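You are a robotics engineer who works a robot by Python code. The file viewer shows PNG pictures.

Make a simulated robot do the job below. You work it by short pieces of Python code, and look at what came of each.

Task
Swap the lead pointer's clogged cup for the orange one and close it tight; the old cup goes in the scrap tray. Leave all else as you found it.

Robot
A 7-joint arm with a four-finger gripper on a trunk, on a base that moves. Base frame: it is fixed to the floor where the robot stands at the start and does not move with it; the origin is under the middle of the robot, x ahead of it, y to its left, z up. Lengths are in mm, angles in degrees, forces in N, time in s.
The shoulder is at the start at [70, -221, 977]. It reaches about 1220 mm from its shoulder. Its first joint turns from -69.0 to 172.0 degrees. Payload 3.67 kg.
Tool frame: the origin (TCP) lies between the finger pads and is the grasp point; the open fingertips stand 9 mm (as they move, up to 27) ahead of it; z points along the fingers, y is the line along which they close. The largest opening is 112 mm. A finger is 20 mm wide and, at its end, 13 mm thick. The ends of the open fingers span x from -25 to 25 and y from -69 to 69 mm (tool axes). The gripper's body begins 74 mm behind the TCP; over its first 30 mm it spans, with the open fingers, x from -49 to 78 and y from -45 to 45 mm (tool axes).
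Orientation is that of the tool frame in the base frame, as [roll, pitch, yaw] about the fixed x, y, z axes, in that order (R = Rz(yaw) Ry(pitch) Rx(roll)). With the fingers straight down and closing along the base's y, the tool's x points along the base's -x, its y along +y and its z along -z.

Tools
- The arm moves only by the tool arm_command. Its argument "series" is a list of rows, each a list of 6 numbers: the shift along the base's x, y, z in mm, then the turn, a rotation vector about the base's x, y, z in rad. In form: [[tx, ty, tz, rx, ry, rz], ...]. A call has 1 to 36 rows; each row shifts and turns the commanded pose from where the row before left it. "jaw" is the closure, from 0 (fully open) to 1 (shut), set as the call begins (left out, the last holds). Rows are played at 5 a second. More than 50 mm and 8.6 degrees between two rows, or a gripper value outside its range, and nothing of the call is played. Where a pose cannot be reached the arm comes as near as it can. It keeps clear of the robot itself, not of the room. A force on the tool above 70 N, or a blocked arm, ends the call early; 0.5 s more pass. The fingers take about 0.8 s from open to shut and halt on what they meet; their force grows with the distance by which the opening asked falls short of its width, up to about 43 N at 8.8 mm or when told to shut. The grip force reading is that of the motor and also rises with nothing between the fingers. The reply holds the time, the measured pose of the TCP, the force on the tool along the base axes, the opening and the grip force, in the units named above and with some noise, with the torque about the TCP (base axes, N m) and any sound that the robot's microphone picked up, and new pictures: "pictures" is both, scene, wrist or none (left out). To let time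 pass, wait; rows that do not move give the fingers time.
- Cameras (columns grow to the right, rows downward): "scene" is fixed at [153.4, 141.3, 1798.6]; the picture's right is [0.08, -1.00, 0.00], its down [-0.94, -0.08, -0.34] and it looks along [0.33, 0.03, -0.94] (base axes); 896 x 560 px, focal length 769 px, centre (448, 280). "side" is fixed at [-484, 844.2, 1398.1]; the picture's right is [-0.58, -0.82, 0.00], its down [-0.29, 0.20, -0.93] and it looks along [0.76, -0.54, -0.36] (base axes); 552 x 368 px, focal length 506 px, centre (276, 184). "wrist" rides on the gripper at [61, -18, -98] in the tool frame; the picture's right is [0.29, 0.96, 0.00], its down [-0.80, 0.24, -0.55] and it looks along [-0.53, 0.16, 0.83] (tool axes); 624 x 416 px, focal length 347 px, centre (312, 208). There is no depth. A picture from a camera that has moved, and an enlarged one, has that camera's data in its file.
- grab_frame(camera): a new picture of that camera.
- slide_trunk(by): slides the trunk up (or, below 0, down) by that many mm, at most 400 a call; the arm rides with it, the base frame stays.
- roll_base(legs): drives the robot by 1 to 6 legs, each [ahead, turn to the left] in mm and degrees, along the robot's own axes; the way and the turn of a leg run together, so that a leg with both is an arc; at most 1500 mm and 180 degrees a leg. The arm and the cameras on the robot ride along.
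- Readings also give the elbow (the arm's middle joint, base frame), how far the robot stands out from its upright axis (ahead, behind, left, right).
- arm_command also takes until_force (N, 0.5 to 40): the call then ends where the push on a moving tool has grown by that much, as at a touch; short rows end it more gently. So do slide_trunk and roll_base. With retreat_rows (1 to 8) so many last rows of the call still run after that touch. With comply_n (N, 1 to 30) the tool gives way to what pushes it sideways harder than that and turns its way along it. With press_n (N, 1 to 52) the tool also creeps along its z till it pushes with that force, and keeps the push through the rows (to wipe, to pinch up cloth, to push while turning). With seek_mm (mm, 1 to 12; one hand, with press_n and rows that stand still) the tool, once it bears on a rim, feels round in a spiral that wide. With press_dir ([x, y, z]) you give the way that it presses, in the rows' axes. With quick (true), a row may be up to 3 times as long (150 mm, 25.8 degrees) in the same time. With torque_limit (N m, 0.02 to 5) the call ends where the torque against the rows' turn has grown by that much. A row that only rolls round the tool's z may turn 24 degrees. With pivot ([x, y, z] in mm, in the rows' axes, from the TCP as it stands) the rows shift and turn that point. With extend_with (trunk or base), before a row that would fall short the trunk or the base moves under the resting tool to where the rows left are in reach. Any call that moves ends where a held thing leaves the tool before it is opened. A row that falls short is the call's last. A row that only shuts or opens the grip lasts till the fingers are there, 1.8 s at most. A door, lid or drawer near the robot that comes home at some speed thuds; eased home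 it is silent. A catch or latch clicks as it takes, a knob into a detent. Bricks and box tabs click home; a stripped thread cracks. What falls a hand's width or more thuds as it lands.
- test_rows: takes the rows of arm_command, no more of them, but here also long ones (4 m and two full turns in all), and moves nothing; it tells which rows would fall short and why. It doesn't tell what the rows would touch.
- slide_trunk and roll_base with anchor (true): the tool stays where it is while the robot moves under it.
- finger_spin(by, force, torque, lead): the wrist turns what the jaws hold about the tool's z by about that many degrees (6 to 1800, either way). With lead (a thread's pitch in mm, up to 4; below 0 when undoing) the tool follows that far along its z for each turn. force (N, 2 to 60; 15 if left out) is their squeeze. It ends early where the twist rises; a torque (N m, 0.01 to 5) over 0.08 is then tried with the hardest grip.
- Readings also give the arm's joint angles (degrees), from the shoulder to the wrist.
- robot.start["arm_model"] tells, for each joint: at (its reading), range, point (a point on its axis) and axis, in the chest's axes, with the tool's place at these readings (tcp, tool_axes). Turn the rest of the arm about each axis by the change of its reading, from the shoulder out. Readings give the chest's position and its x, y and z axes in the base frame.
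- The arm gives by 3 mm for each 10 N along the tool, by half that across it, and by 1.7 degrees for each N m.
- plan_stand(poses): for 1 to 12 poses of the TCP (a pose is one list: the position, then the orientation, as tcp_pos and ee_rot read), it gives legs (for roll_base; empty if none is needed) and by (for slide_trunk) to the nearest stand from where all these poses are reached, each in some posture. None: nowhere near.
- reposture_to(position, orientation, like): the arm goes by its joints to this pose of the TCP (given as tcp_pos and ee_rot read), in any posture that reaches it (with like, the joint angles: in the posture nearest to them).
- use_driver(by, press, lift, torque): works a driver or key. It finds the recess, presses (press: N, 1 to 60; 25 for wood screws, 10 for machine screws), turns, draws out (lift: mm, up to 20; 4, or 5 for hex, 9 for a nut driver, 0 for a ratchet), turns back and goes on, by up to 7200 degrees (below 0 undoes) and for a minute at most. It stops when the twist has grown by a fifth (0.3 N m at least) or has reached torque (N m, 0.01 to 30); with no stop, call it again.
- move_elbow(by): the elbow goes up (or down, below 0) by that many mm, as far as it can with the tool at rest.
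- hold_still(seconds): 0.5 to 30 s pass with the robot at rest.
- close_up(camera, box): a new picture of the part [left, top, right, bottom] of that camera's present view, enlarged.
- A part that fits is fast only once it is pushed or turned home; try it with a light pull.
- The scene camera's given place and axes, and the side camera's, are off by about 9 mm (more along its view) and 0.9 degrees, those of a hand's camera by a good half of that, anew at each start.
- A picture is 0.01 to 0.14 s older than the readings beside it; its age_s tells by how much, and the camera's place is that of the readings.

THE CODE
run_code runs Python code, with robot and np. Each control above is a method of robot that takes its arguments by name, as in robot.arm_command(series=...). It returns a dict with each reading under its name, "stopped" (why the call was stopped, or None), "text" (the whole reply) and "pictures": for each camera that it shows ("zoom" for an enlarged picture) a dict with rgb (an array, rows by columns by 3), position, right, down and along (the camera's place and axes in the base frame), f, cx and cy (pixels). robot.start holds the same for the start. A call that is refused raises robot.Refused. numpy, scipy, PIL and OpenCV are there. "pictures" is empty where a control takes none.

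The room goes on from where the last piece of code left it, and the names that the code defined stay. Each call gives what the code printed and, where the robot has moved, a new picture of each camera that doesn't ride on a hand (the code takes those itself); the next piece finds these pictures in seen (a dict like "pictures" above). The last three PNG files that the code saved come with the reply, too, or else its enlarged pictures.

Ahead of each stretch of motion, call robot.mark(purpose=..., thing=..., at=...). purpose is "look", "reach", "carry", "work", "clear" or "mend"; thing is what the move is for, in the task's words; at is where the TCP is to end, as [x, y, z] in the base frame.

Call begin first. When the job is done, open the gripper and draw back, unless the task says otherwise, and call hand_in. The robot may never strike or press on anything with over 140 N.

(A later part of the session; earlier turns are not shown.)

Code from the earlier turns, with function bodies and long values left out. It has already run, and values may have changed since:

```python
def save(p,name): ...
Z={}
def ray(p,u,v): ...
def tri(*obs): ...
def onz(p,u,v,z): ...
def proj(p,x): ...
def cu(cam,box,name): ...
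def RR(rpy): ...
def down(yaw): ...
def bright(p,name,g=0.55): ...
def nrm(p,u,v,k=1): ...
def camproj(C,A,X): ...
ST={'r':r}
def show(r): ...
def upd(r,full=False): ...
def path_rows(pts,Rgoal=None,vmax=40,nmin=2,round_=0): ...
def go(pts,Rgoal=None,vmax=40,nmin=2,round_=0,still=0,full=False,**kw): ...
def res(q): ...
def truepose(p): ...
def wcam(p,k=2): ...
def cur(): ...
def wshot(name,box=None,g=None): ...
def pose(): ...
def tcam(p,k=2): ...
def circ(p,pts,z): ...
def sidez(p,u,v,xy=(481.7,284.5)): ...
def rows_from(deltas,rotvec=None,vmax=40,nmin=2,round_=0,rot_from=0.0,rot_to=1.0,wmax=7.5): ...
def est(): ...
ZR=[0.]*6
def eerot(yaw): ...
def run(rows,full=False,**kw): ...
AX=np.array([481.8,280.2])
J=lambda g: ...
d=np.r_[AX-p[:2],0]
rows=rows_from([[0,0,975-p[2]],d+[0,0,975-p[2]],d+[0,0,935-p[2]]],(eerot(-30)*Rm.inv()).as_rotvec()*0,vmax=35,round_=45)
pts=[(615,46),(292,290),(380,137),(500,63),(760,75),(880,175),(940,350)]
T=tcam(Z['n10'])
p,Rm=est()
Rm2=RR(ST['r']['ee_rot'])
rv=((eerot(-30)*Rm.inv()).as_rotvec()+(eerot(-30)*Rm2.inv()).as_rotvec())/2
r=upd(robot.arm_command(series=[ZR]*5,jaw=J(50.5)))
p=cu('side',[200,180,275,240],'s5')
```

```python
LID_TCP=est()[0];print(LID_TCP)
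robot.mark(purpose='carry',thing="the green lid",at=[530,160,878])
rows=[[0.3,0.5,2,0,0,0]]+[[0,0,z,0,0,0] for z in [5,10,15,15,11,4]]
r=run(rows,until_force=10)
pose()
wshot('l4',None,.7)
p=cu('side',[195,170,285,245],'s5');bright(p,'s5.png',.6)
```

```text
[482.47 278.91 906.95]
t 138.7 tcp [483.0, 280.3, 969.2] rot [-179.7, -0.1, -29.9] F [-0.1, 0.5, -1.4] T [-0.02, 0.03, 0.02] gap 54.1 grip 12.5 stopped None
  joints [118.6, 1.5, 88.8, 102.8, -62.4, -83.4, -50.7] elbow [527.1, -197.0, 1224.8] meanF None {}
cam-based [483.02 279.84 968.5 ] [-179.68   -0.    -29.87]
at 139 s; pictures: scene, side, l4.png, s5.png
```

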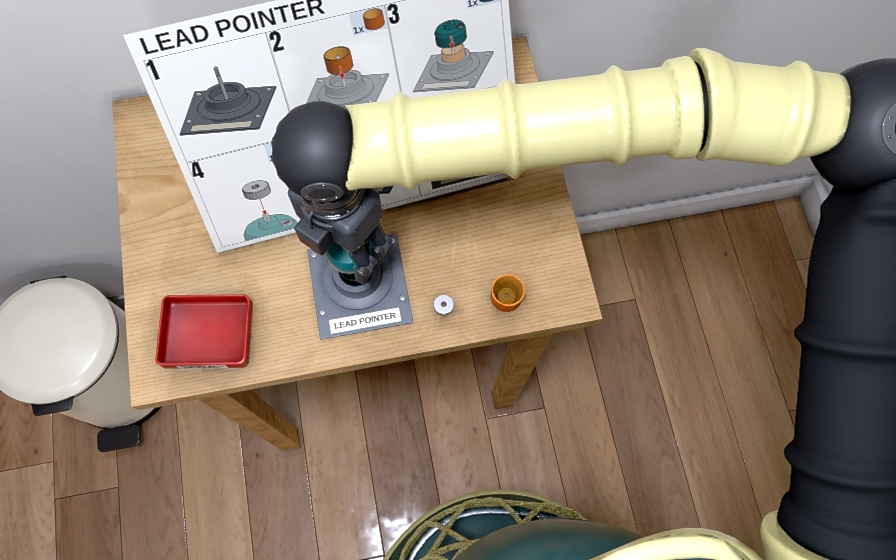

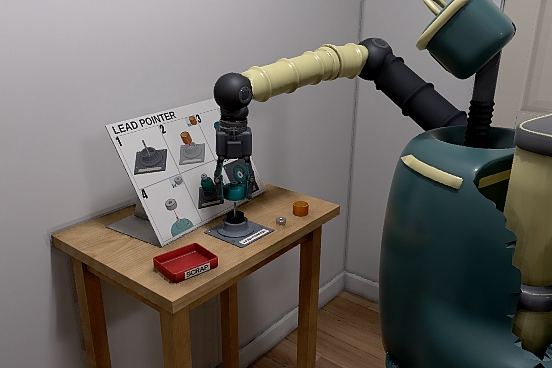

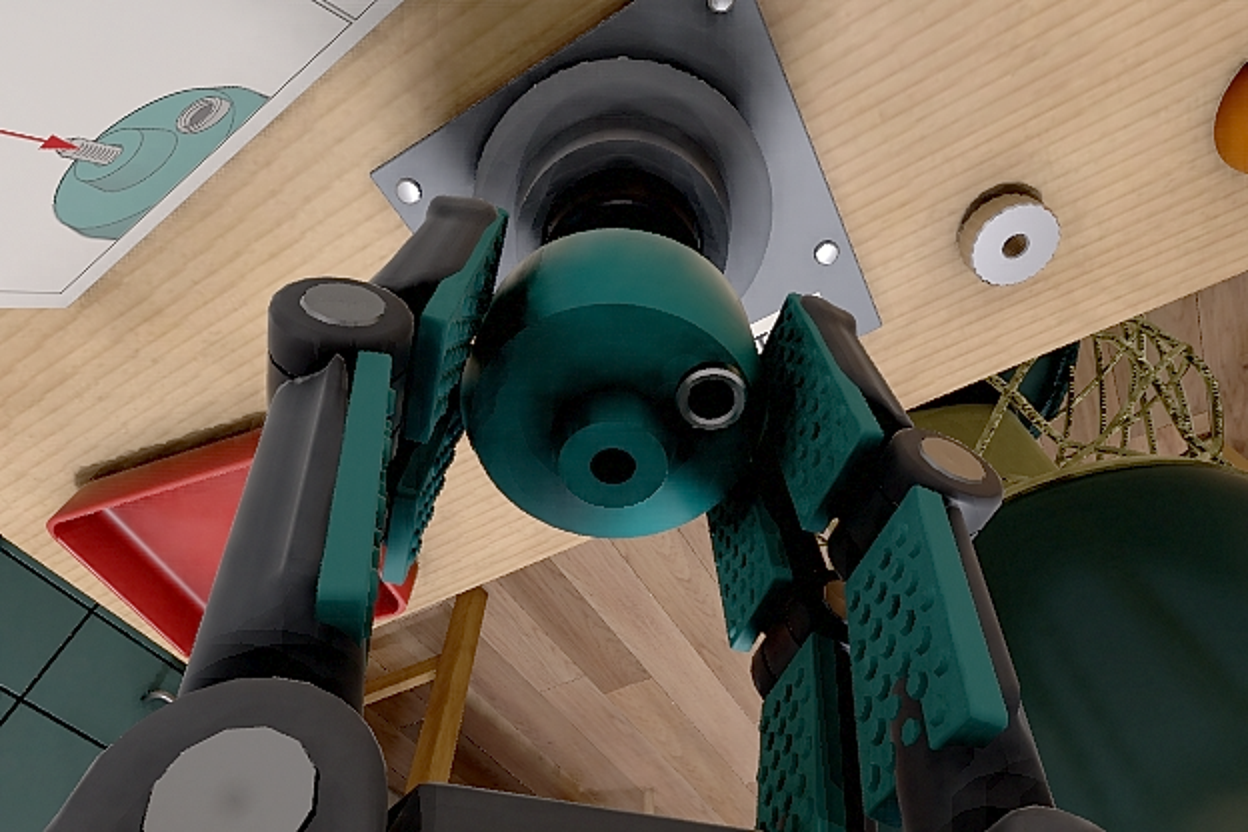

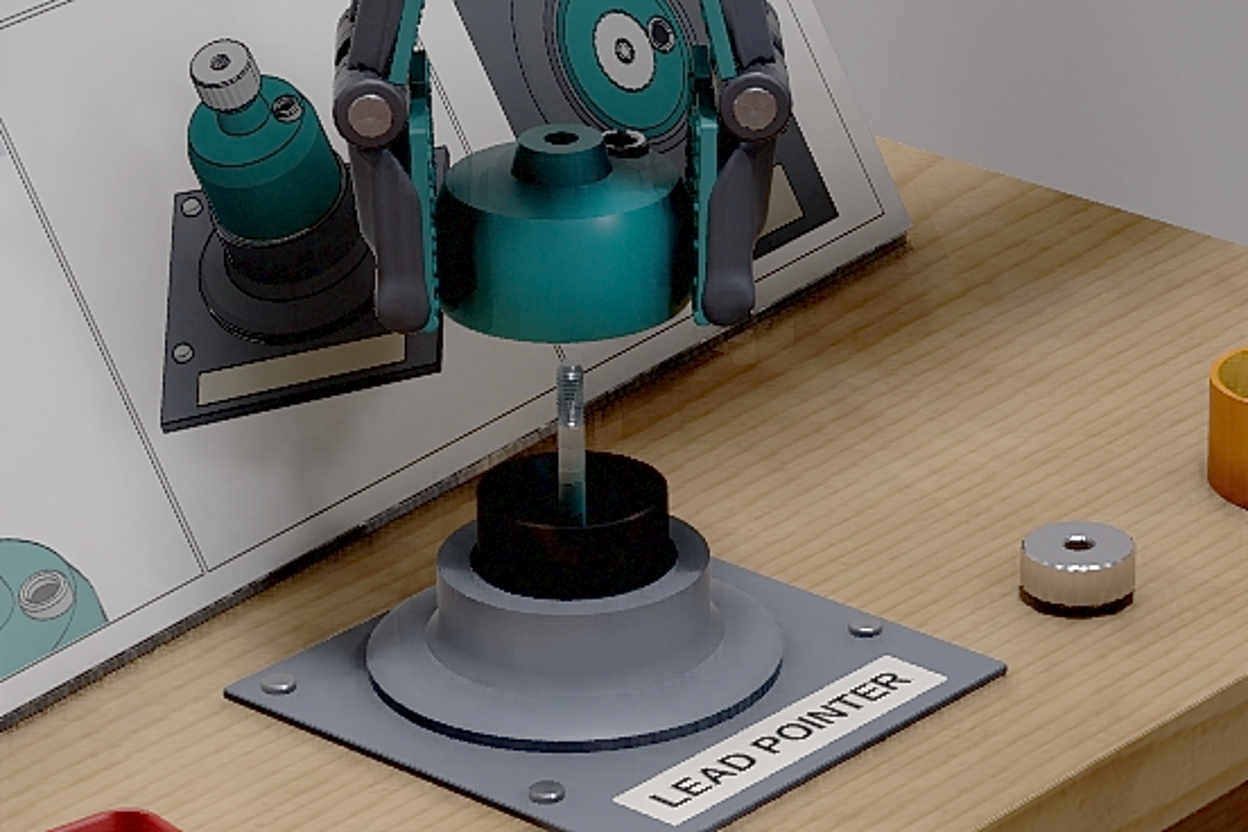

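```python
p,Rm=est()
LID=np.array([530,160.])
d=np.r_[LID-p[:2],0]
robot.mark(purpose='carry',thing="the green lid",at=[530,160,878])
r=run(rows_from([d,d+[0,0,885-p[2]]],None,vmax=35,round_=50))
r=run([[0,0,-z,0,0,0] for z in [2,2,1,1,1,1,1,1,1,1]],until_force=3)
pose()
wshot('l5',None,.7)
p=cu('side',[215,175,320,245],'s5');bright(p,'s5.png',.6)
s5=p
```

```text
t 141.1 tcp [528.9, 160.8, 884.7] rot [-179.7, -0.1, -29.9] F [-0.5, 0.2, -1.1] T [-0.04, -0.04, 0.0] gap 54.1 grip 12.8 stopped None
  joints [113.6, 14.4, 82.2, 113.6, -69.8, -79.5, -54.4] elbow [543.1, -314.9, 1179.2] meanF None {}
t 143.0 tcp [530.6, 161.1, 877.8] rot [-179.7, -0.1, -29.8] F [-0.4, -0.3, 0.0] T [-0.01, -0.03, -0.03] gap 54.1 grip 12.0 stopped stopped in row 7: the force on the tool changed by as much as was asked; the commanded pose now lies on the row's line, as far along as the tool got
  joints [112.8, 14.3, 82.2, 113.6, -70.6, -79.5, -54.1] elbow [542.5, -318.3, 1173.4] meanF None {}
cam-based [530.36 161.13 878.61] [-179.8    -0.12  -29.75]
at 143 s; pictures: scene, side, l5.png, s5.png
```

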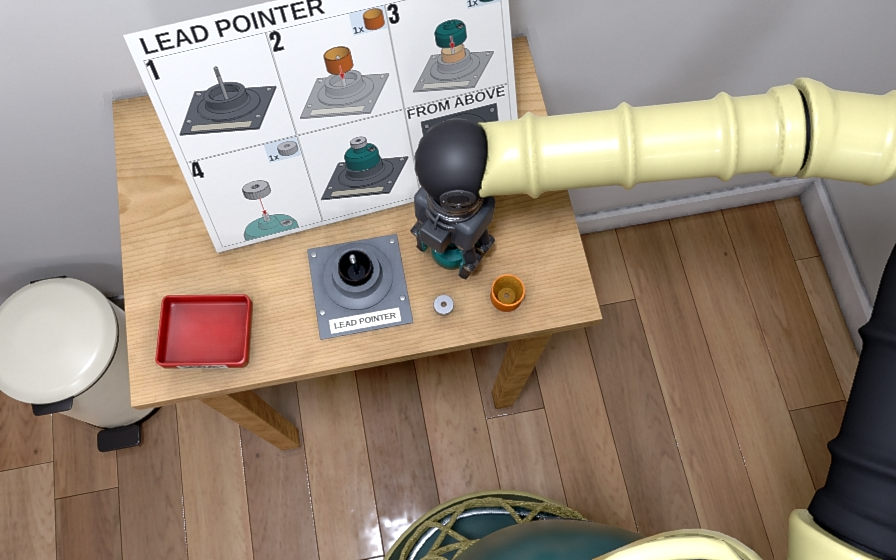

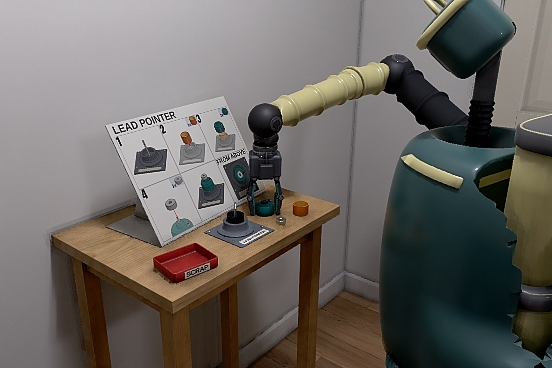

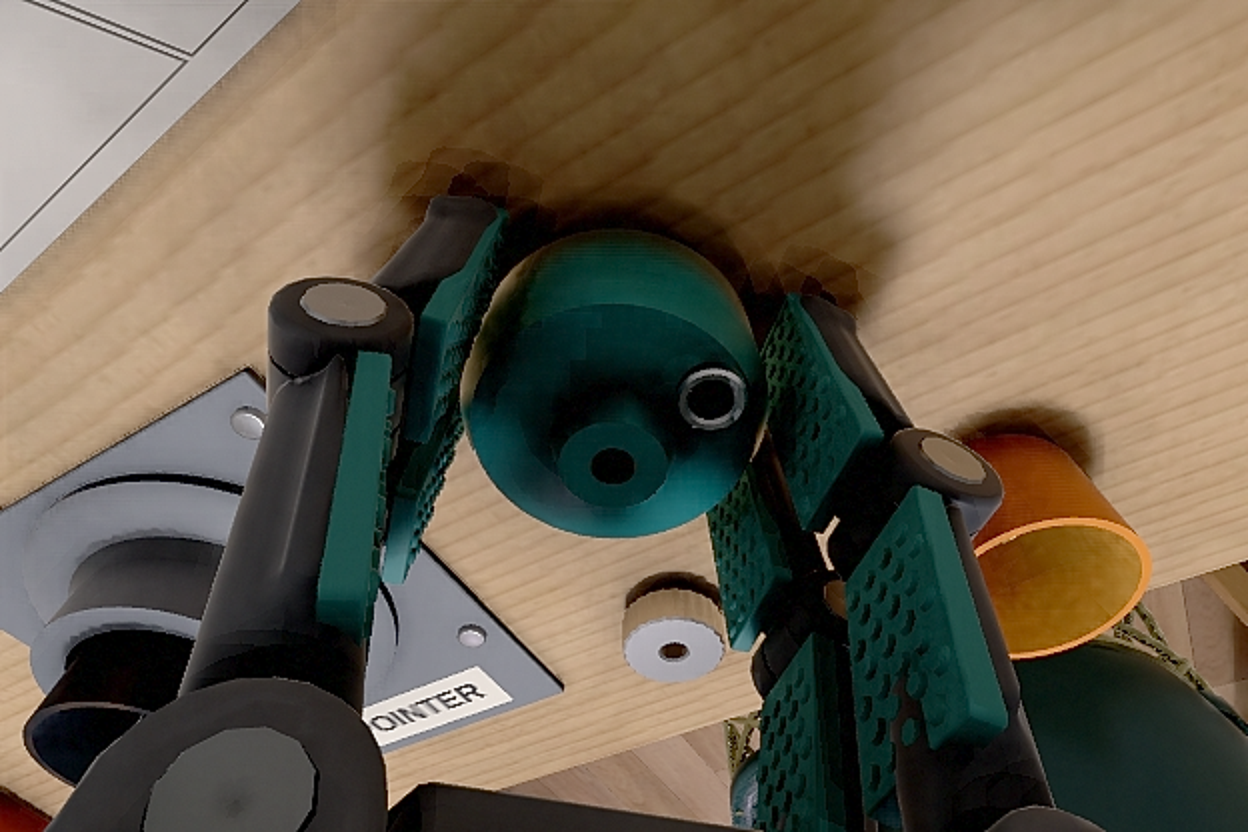

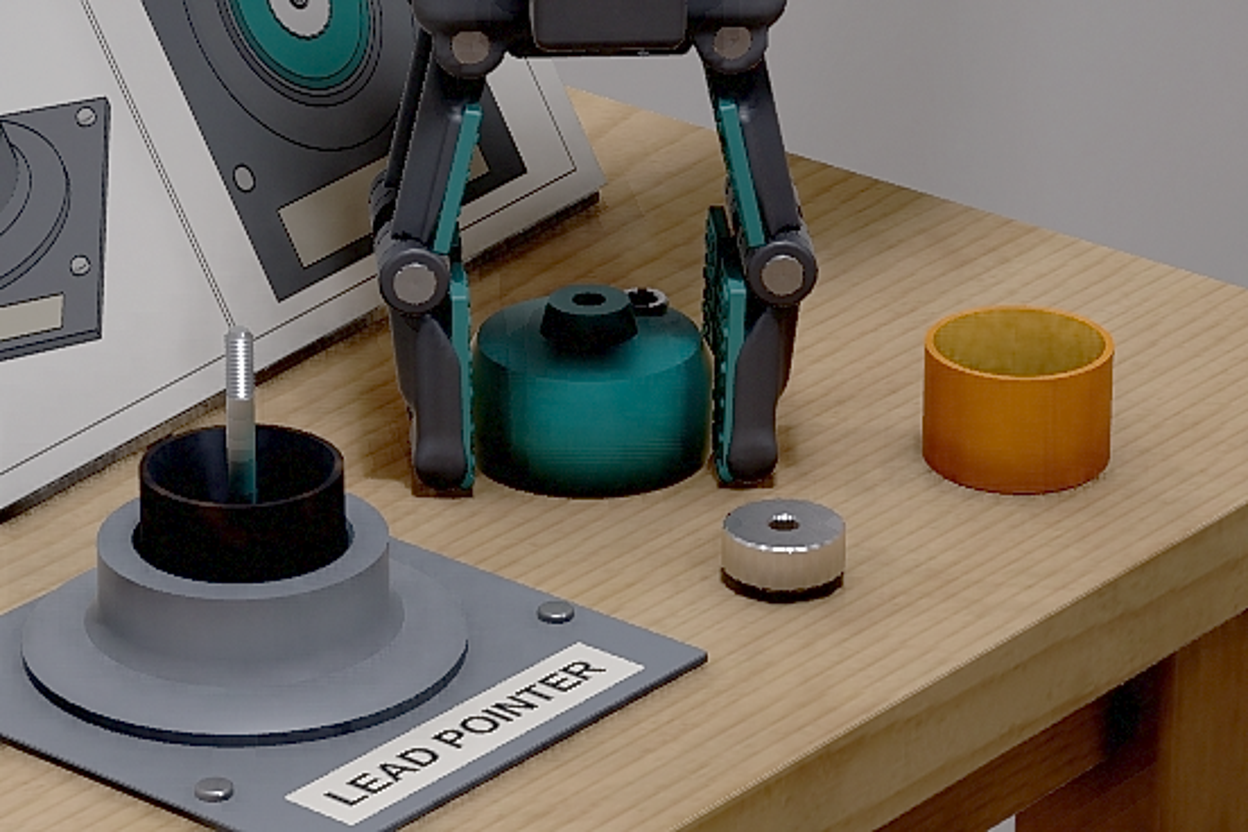

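```python
LID_SET=est()[0];print(LID_SET)
k=1248/552
print('old rim',sidez(s5,242/k,464/k),'ring',sidez(s5,243/k,540/k),'tip',sidez(s5,239/k,330/k))
cu('side',[214,196,259,236],'oldcup_side');cu('scene',[325,238,389,298],'oldcup_scene')
robot.mark(purpose='clear',thing="the green lid",at=[530,161,900])
r=upd(robot.arm_command(series=[ZR],jaw=J(65)))
wshot('l6',[150,60,480,280],.7)
p=(LID_SET+est()[0])/2
AX=np.array([482.4,279.8])
robot.mark(purpose='reach',thing="the clogged black cup",at=[482.4,279.8,930])
d=np.r_[AX-p[:2],0]
r=run(rows_from([[0,0,975-p[2]],d+[0,0,975-p[2]],d+[0,0,930-p[2]]],None,vmax=35,round_=35)+[ZR])
pose()
wshot('c1',[150,20,480,240],.6);
```

```text
[530.48 161.11 878.2 ]
old rim [481.58 284.3  897.54] ring [481.72 284.54 880.61] tip [481.46 284.09 926.99]
t 143.6 tcp [530.8, 160.9, 877.6] rot [-179.7, -0.1, -29.9] F [1.0, 0.0, 1.1] T [-0.03, 0.0, 0.01] gap 64.5 grip 0.0 stopped None
t 146.3 tcp [481.9, 279.7, 928.9] rot [-179.7, -0.1, -29.8] F [0.0, 0.6, 0.5] T [0.02, 0.02, 0.01] gap 64.5 grip 0.1 stopped None
  joints [116.9, 1.2, 86.4, 104.7, -64.8, -80.6, -49.5] elbow [534.4, -196.5, 1212.8] meanF None {}
cam-based [482.35 279.72 930.54] [-179.69   -0.06  -29.72]
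at 146 s; pictures: scene, side, oldcup_scene.png, l6.png, c1.png
```

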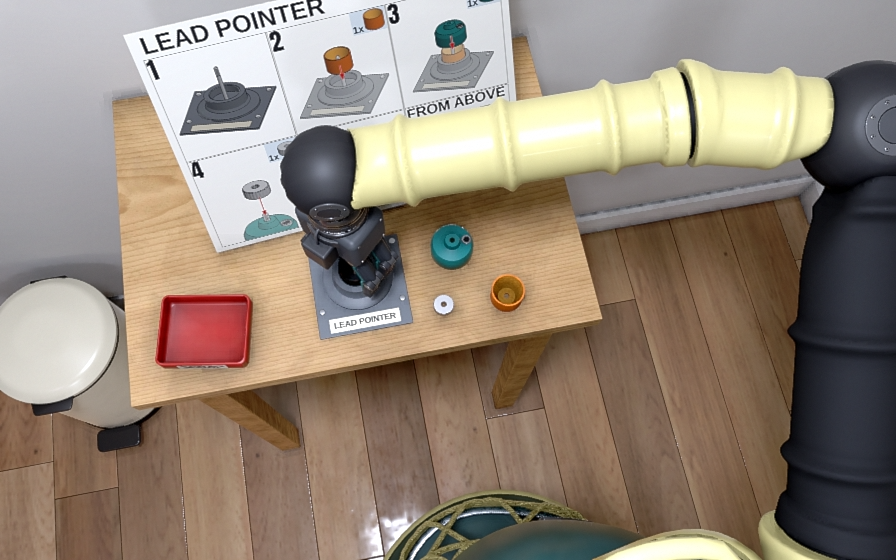

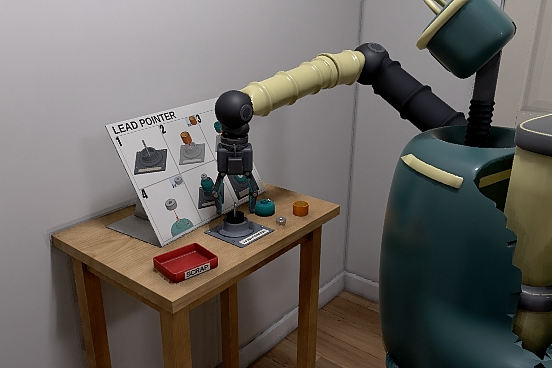

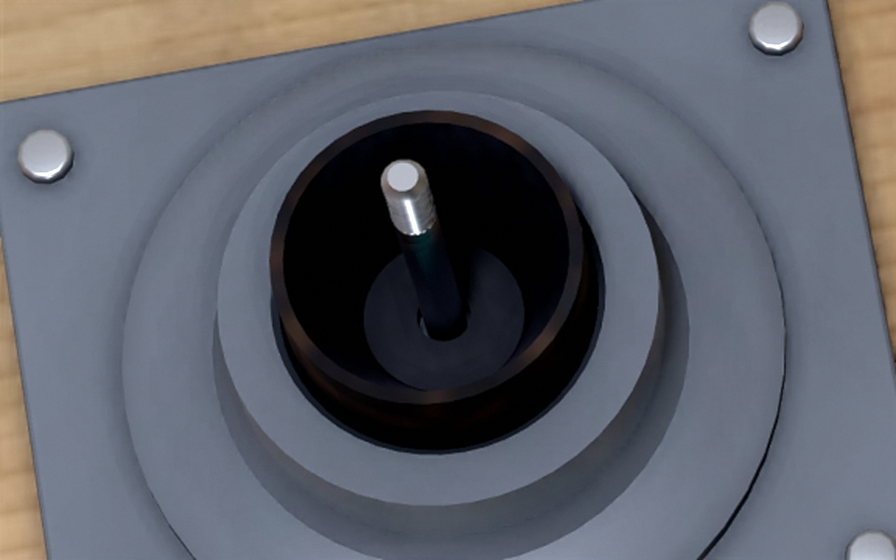

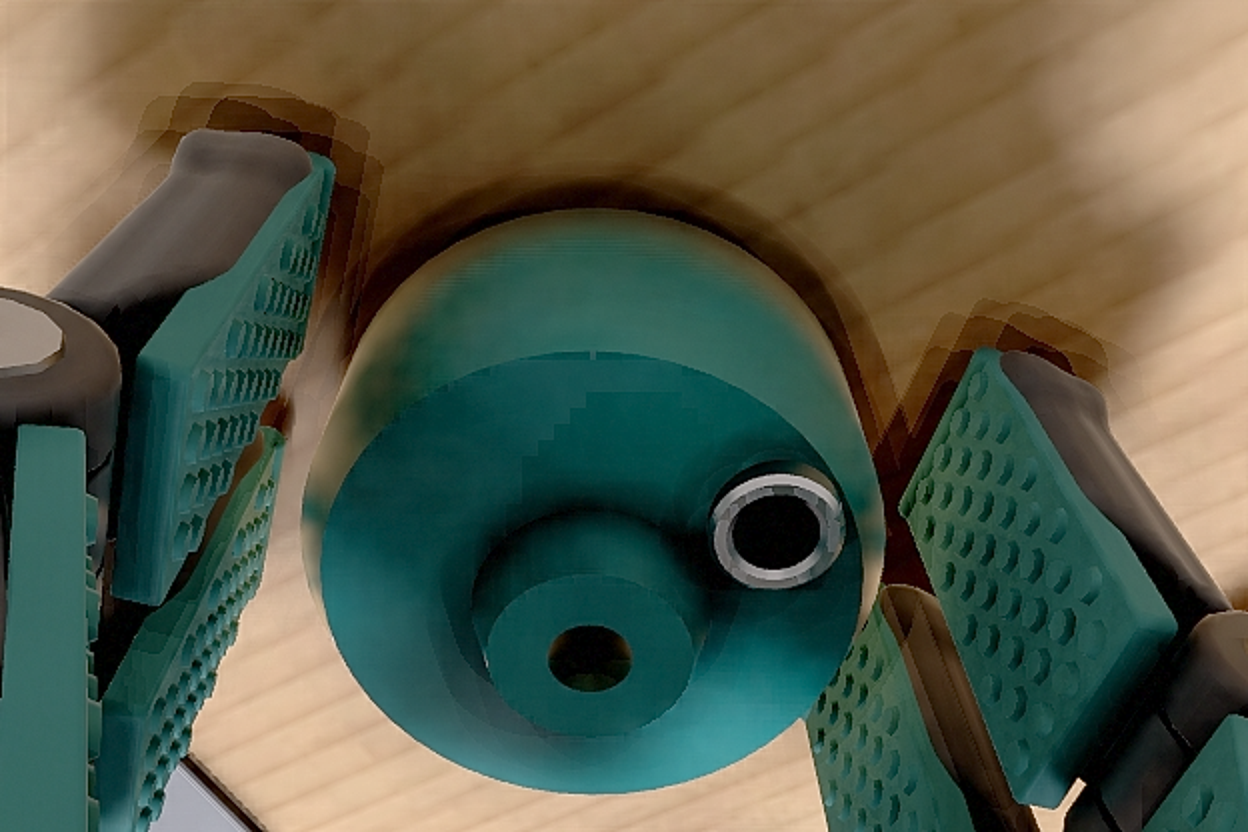

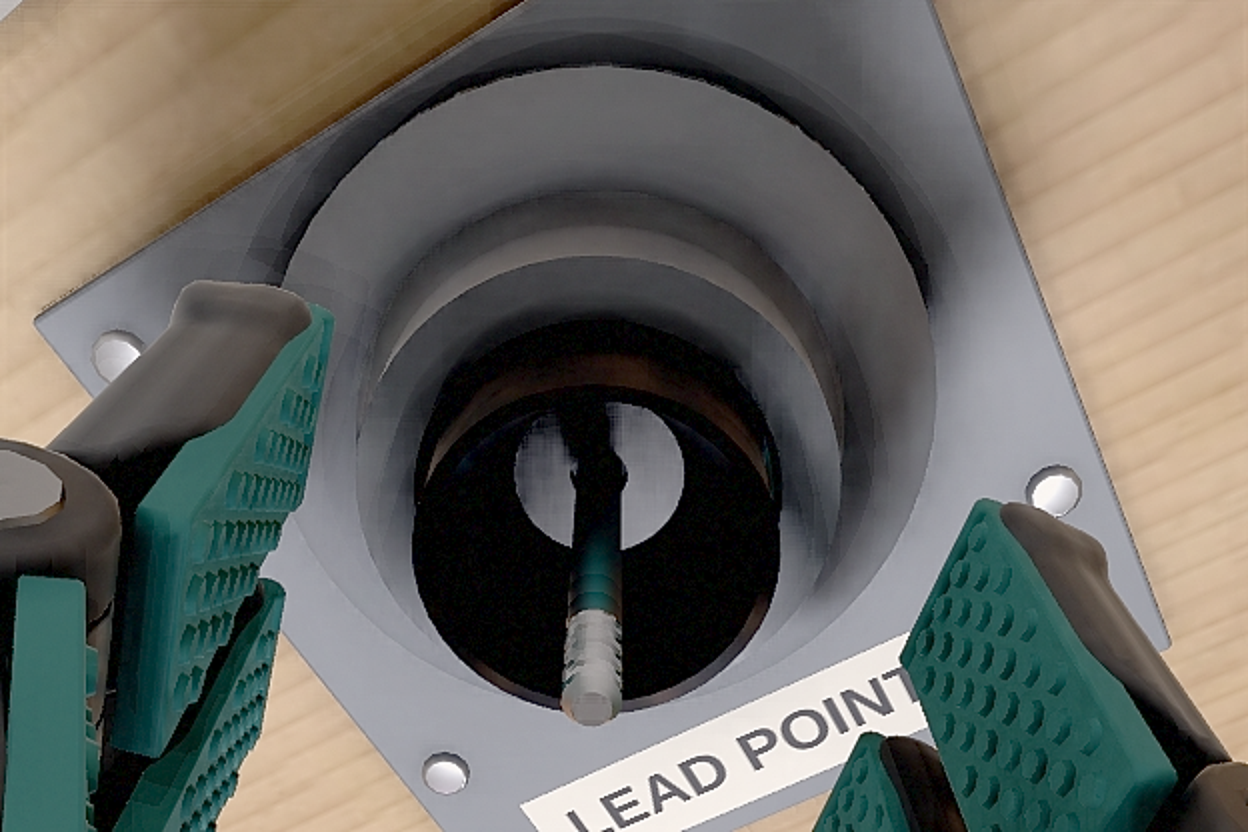

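```python
T=tcam(Z['c1'])
zt=est()[0][2];print(zt)
print('tip',[onz(T,591,707,z) for z in (zt-923,zt-922,zt-921)])
pts=[(595,384),(412,545),(781,545),(470,677),(720,677),(500,408),(690,408)]
for z in (35,36.5,38): print(z,circ(Z['c1'],pts,z))
pts=[(600,255),(420,340),(500,277),(700,277),(790,350),(840,480)]
for z in (52,53.5,55): print(z,circ(Z['c1'],pts,z))
T3=tcam(Z['l3']);print('lid hole gripped',onz(T3,592,654,907-913),'tip',onz(T3,582,725,907-922))
```

```text
929.7202254771537
tip [array([ 0.51, -1.25,  6.72]), array([-0.15, -1.05,  7.72]), array([-0.81, -0.86,  8.72])]
35 (array([ 0.84, -0.51]), np.float64(42.62775457108616), np.float64(0.3614537024659086))
36.5 (array([ 0.07, -0.27]), np.float64(43.110397799567856), np.float64(0.36554618126664806))
38 (array([-0.71, -0.03]), np.float64(43.593041028049555), np.float64(0.3696386600674444))
52 (array([1.48, 0.24]), np.float64(58.616554005994594), np.float64(0.5046683205006843))
53.5 (array([0.8 , 0.46]), np.float64(59.20475003830668), np.float64(0.5097324855439851))
55 (array([0.11, 0.68]), np.float64(59.792946070618804), np.float64(0.5147966505872574))
lid hole gripped [-1.29 -0.72 -6.  ] tip [ -1.89  -1.49 -15.  ]
at 146 s; pictures: none, as the robot has not moved
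```

```python
robot.mark(purpose='reach',thing="the clogged black cup",at=[482.5,279.6,906.3])
r=run(rows_from([[0.3,-0.3,906.3-zt]],None,vmax=12),jaw=J(54))
r=upd(robot.arm_command(series=[ZR]*4,jaw=J(37.5)));print(r.get('mean force'))
pose()
CUP_TCP=est()[0];print(CUP_TCP)
wshot('c2',[150,60,480,280],.6)
p=cu('side',[200,180,275,240],'c2s');bright(p,'c2s.png',.6)
```

```text
t 147.2 tcp [482.4, 280.4, 904.9] rot [-179.7, -0.1, -29.8] F [-0.1, -0.7, 0.9] T [0.02, 0.02, 0.01] gap 53.4 grip 0.1 stopped None
  joints [116.1, 0.8, 84.6, 105.5, -66.0, -78.7, -49.0] elbow [537.8, -191.3, 1205.8] meanF None {}
t 148.4 tcp [482.0, 280.1, 906.7] rot [-179.6, 0.0, -30.2] F [-0.4, 0.7, 1.5] T [0.03, 0.02, -0.03] gap 40.3 grip 10.7 stopped None
[-0.28, -0.23, 0.85]
cam-based [482.4  279.84 906.96] [-179.79   -0.07  -30.16]
[482.2  279.97 906.83]
at 148 s; pictures: scene, side, c2.png, c2s.png
```

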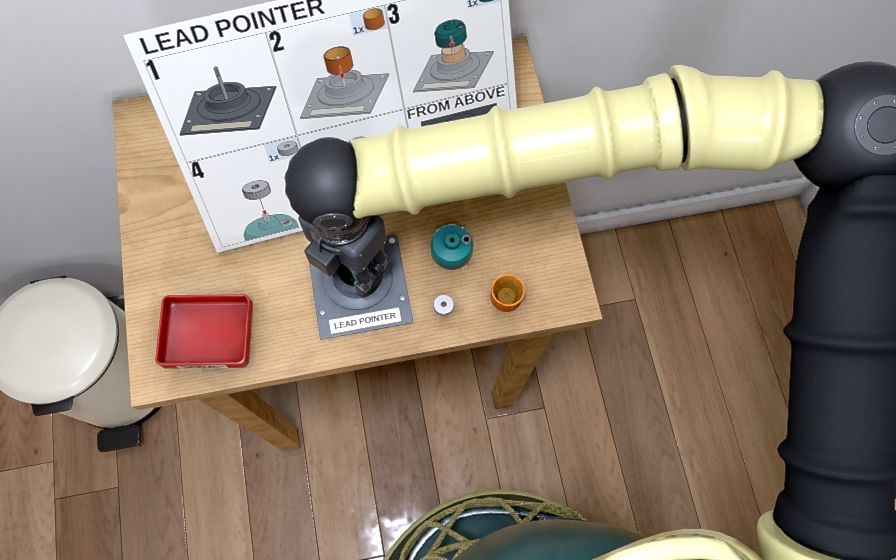

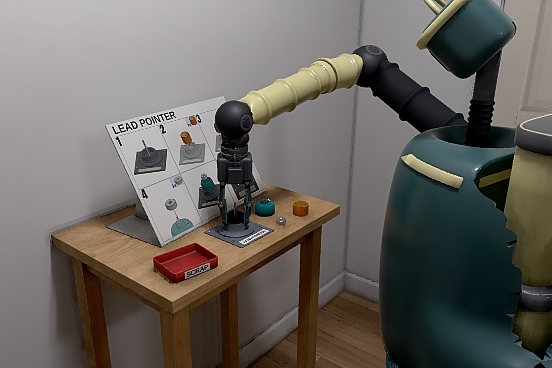

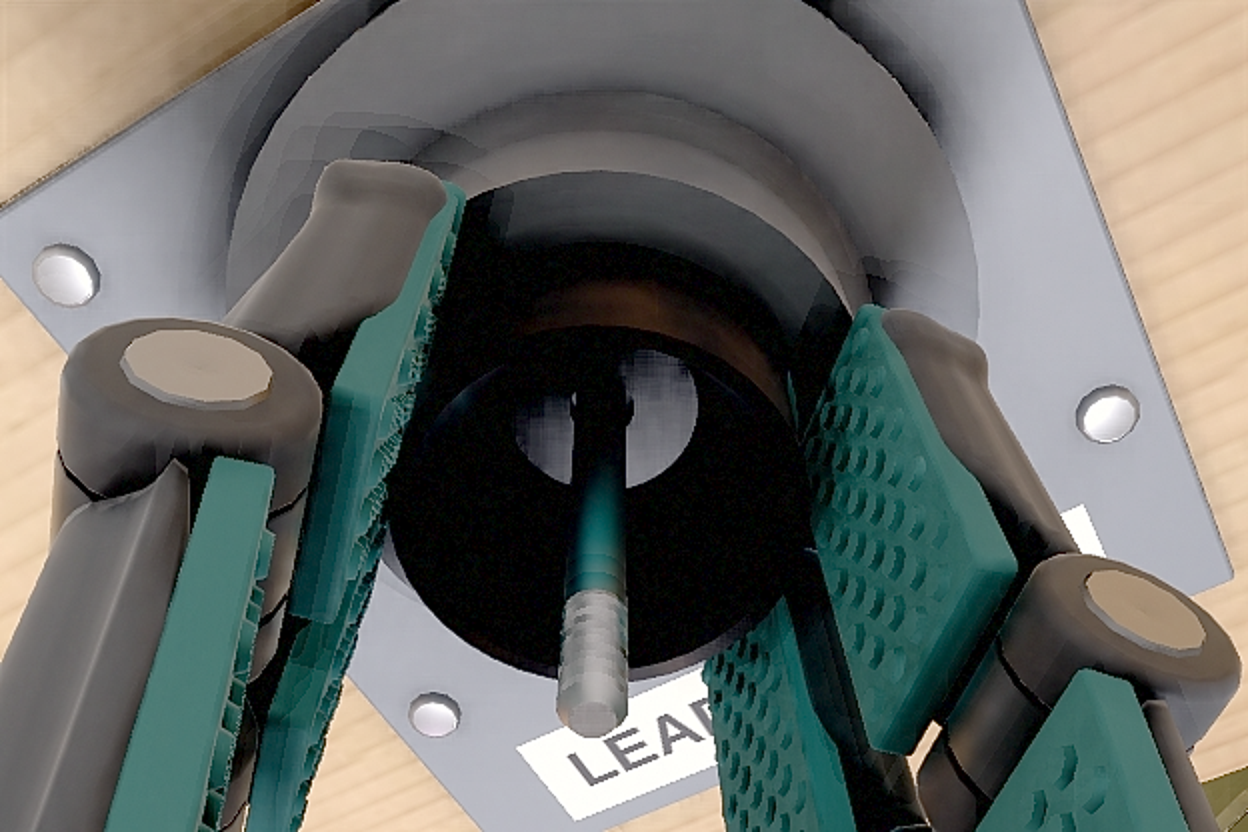

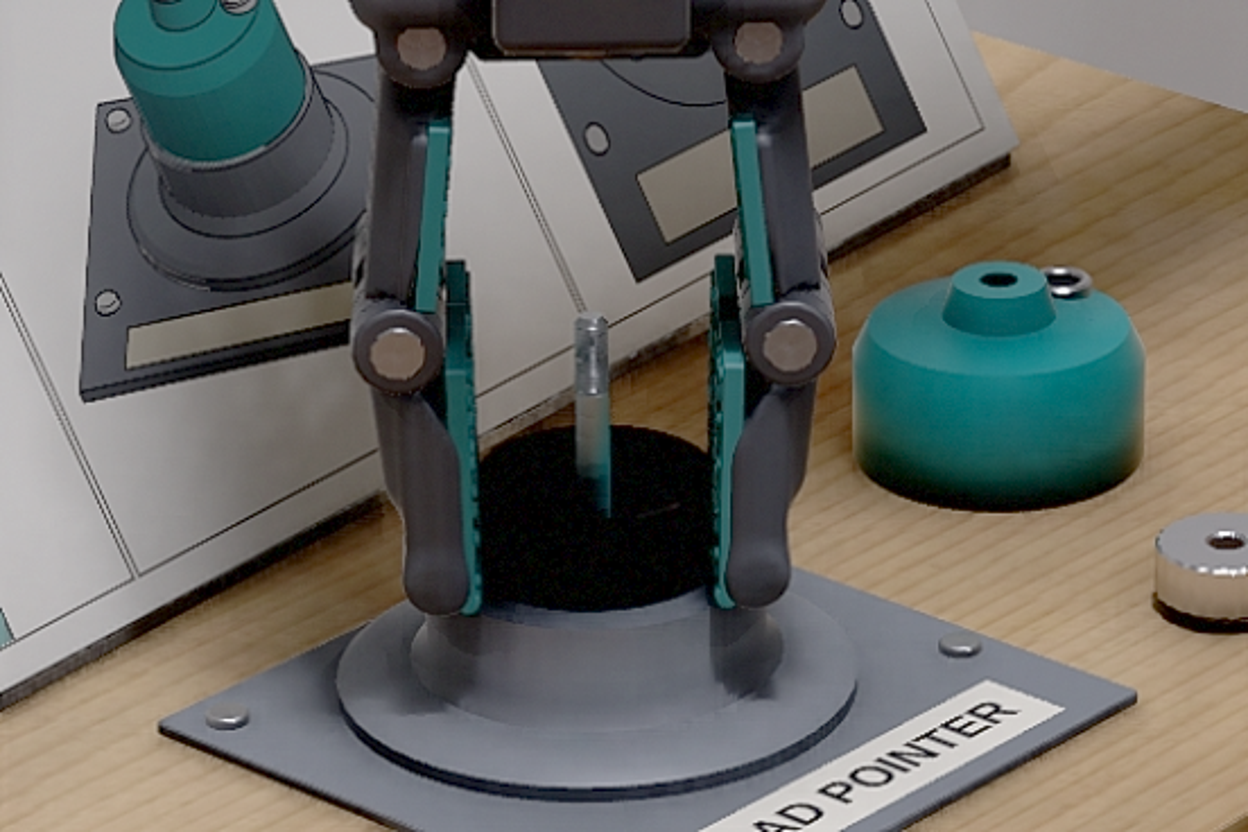

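```python
robot.mark(purpose='carry',thing="the clogged black cup",at=[389.5,459.5,893])
r=run([[0,0,z,0,0,0] for z in [2,5,10,15,15,15,8]],until_force=10)
wshot('c3',[150,60,480,280],.6)
p_=cu('side',[195,170,285,245],'c3s');bright(p_,'c3s.png',.6)
if r['stopped'] is None and r['finger_gap']>38:
    p,Rm=est();print(p)
    d=np.r_[np.array([389.5,459.5])-p[:2],0]
    r=run(rows_from([d,d+[0,0,925-p[2]]],np.radians([0,0,32]),vmax=40,round_=50))
    pose()
    wshot('c4',None,.7)
```

```text
t 151.7 tcp [483.0, 277.1, 975.2] rot [-179.7, -0.1, -30.3] F [0.1, 0.4, 0.3] T [-0.02, 0.0, 0.01] gap 40.3 grip 10.4 stopped None
  joints [119.5, 1.7, 88.6, 102.6, -61.4, -83.2, -50.9] elbow [522.4, -200.0, 1235.6] meanF None {}
[482.86 277.66 975.22]
t 154.1 tcp [389.4, 460.0, 925.9] rot [-179.4, 0.1, 2.0] F [0.6, 0.7, -0.7] T [0.0, 0.02, -0.03] gap 40.3 grip 10.8 stopped None
  joints [115.5, -20.0, 91.8, 88.1, -65.9, -83.3, -74.8] elbow [499.9, -8.3, 1184.3] meanF None {}
cam-based [388.88 461.15 926.44] [-179.38    0.12    2.17]
at 154 s; pictures: scene, side, c3.png, c3s.png, c4.png
```

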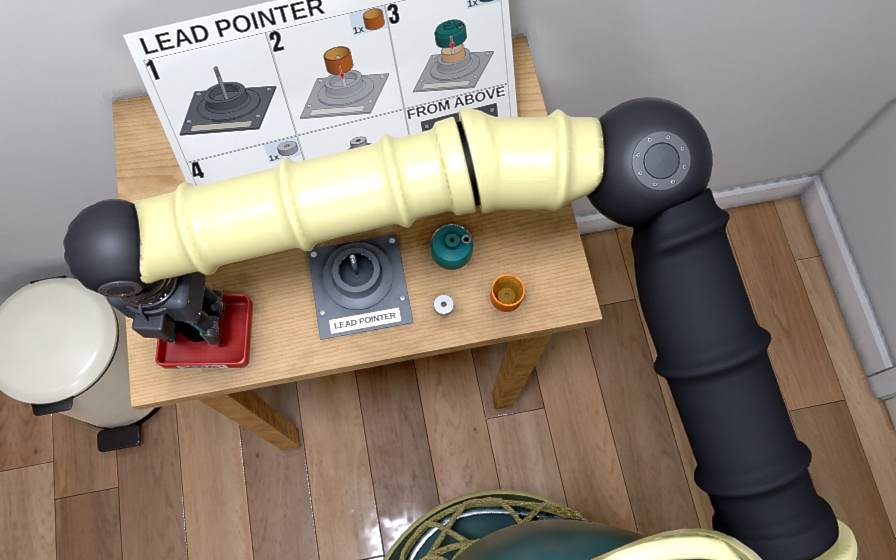

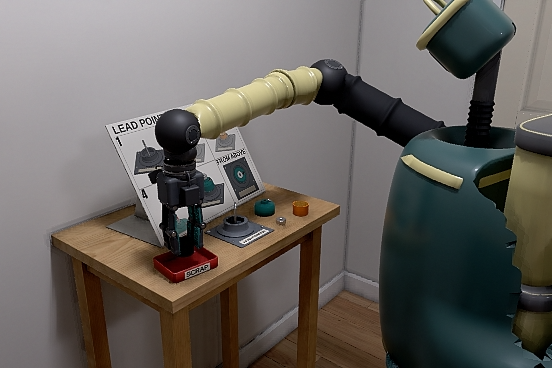

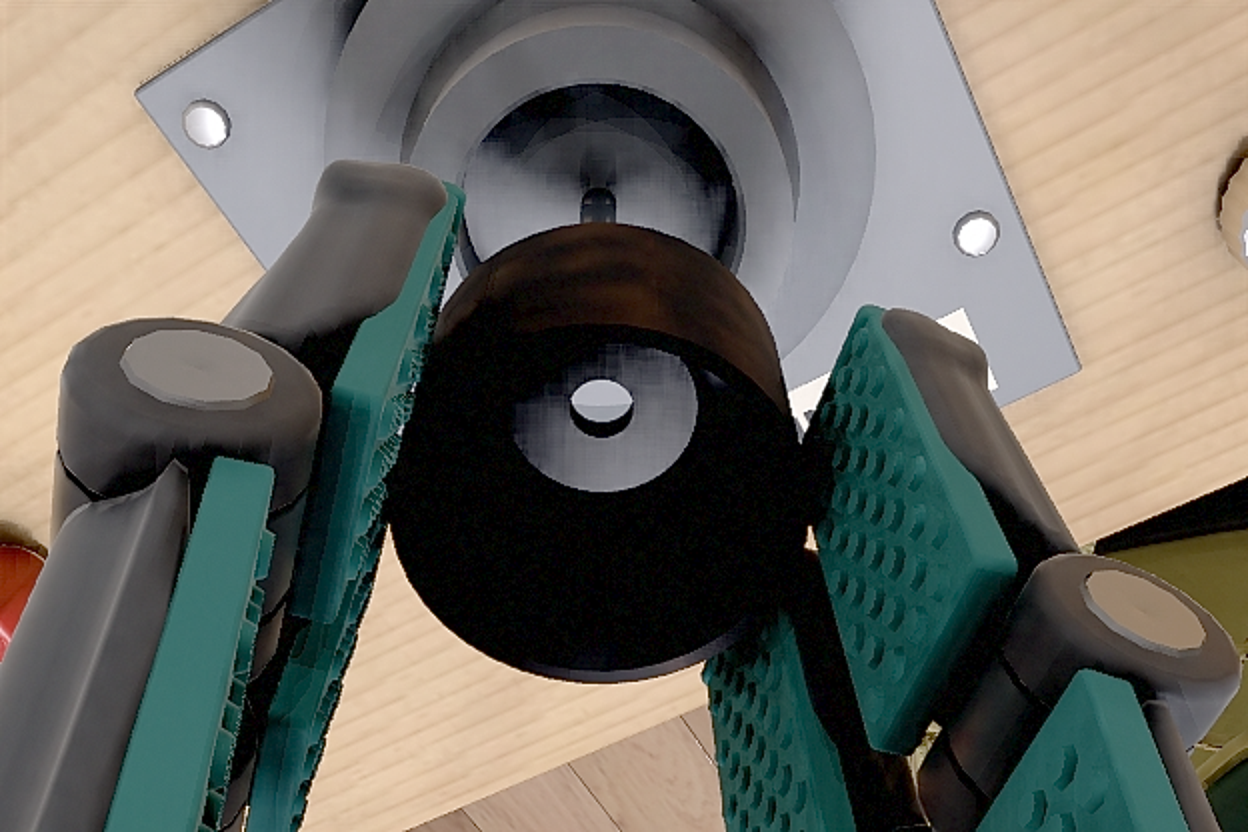

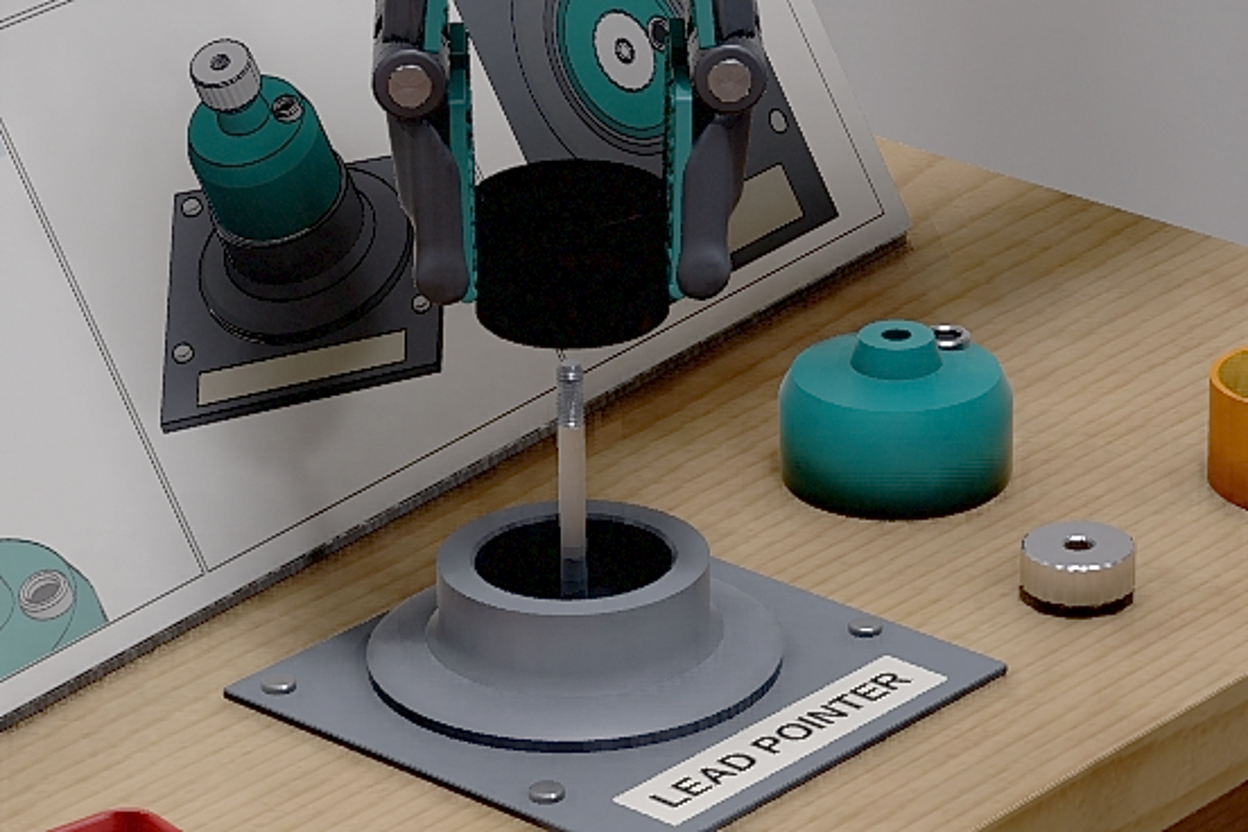

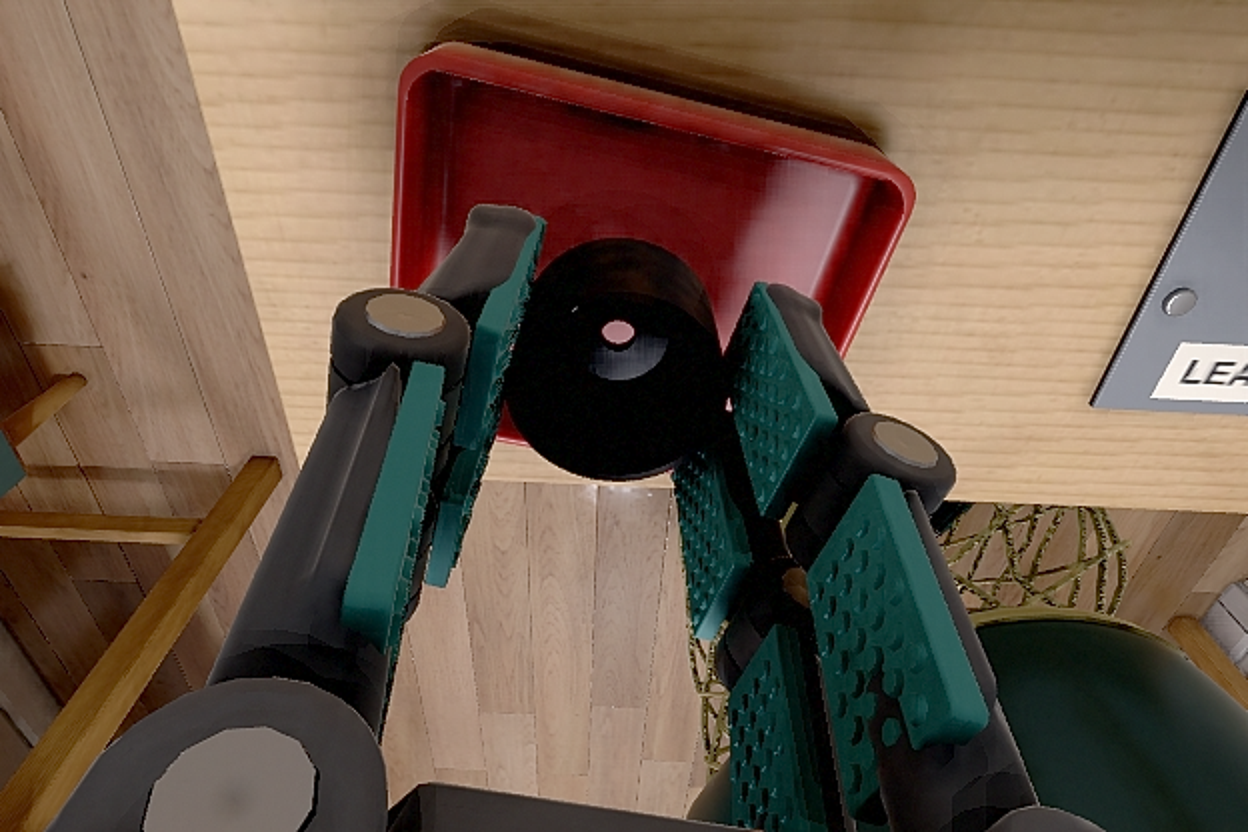

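```python
W=wcam(Z['c4'])
for u,v in [(400,55),(925,178),(500,443)]: print(onz(W,u,v,872))
robot.mark(purpose='carry',thing="the clogged black cup",at=[389.5,460,892])
r=run([[0,0,-z,0,0,0] for z in [5,5,5,5,5,3,2,1.5,1.5,1,1,1,1,1,1]],until_force=3)
pose()
wshot('c5',None,.7)
p_=cu('side',[140,215,230,290],'c5s');bright(p_,'c5s.png',.6)
```

```text
[425.91 518.33 872.  ]
[437.99 407.51 872.  ]
[339.07 478.63 872.  ]
t 156.6 tcp [388.8, 462.2, 895.3] rot [-179.4, 0.1, 2.0] F [0.0, -0.5, 1.2] T [-0.03, -0.01, 0.0] gap 40.3 grip 10.9 stopped stopped in row 10: the force on the tool changed by as much as was asked; the commanded pose now lies on the row's line, as far along as the tool got
  joints [114.0, -20.5, 89.6, 89.2, -67.3, -81.1, -74.0] elbow [504.4, -5.2, 1173.1] meanF None {}
cam-based [388.48 459.85 895.9 ] [-179.44    0.16    2.07]
at 157 s; pictures: scene, side, c5.png, c5s.png
```

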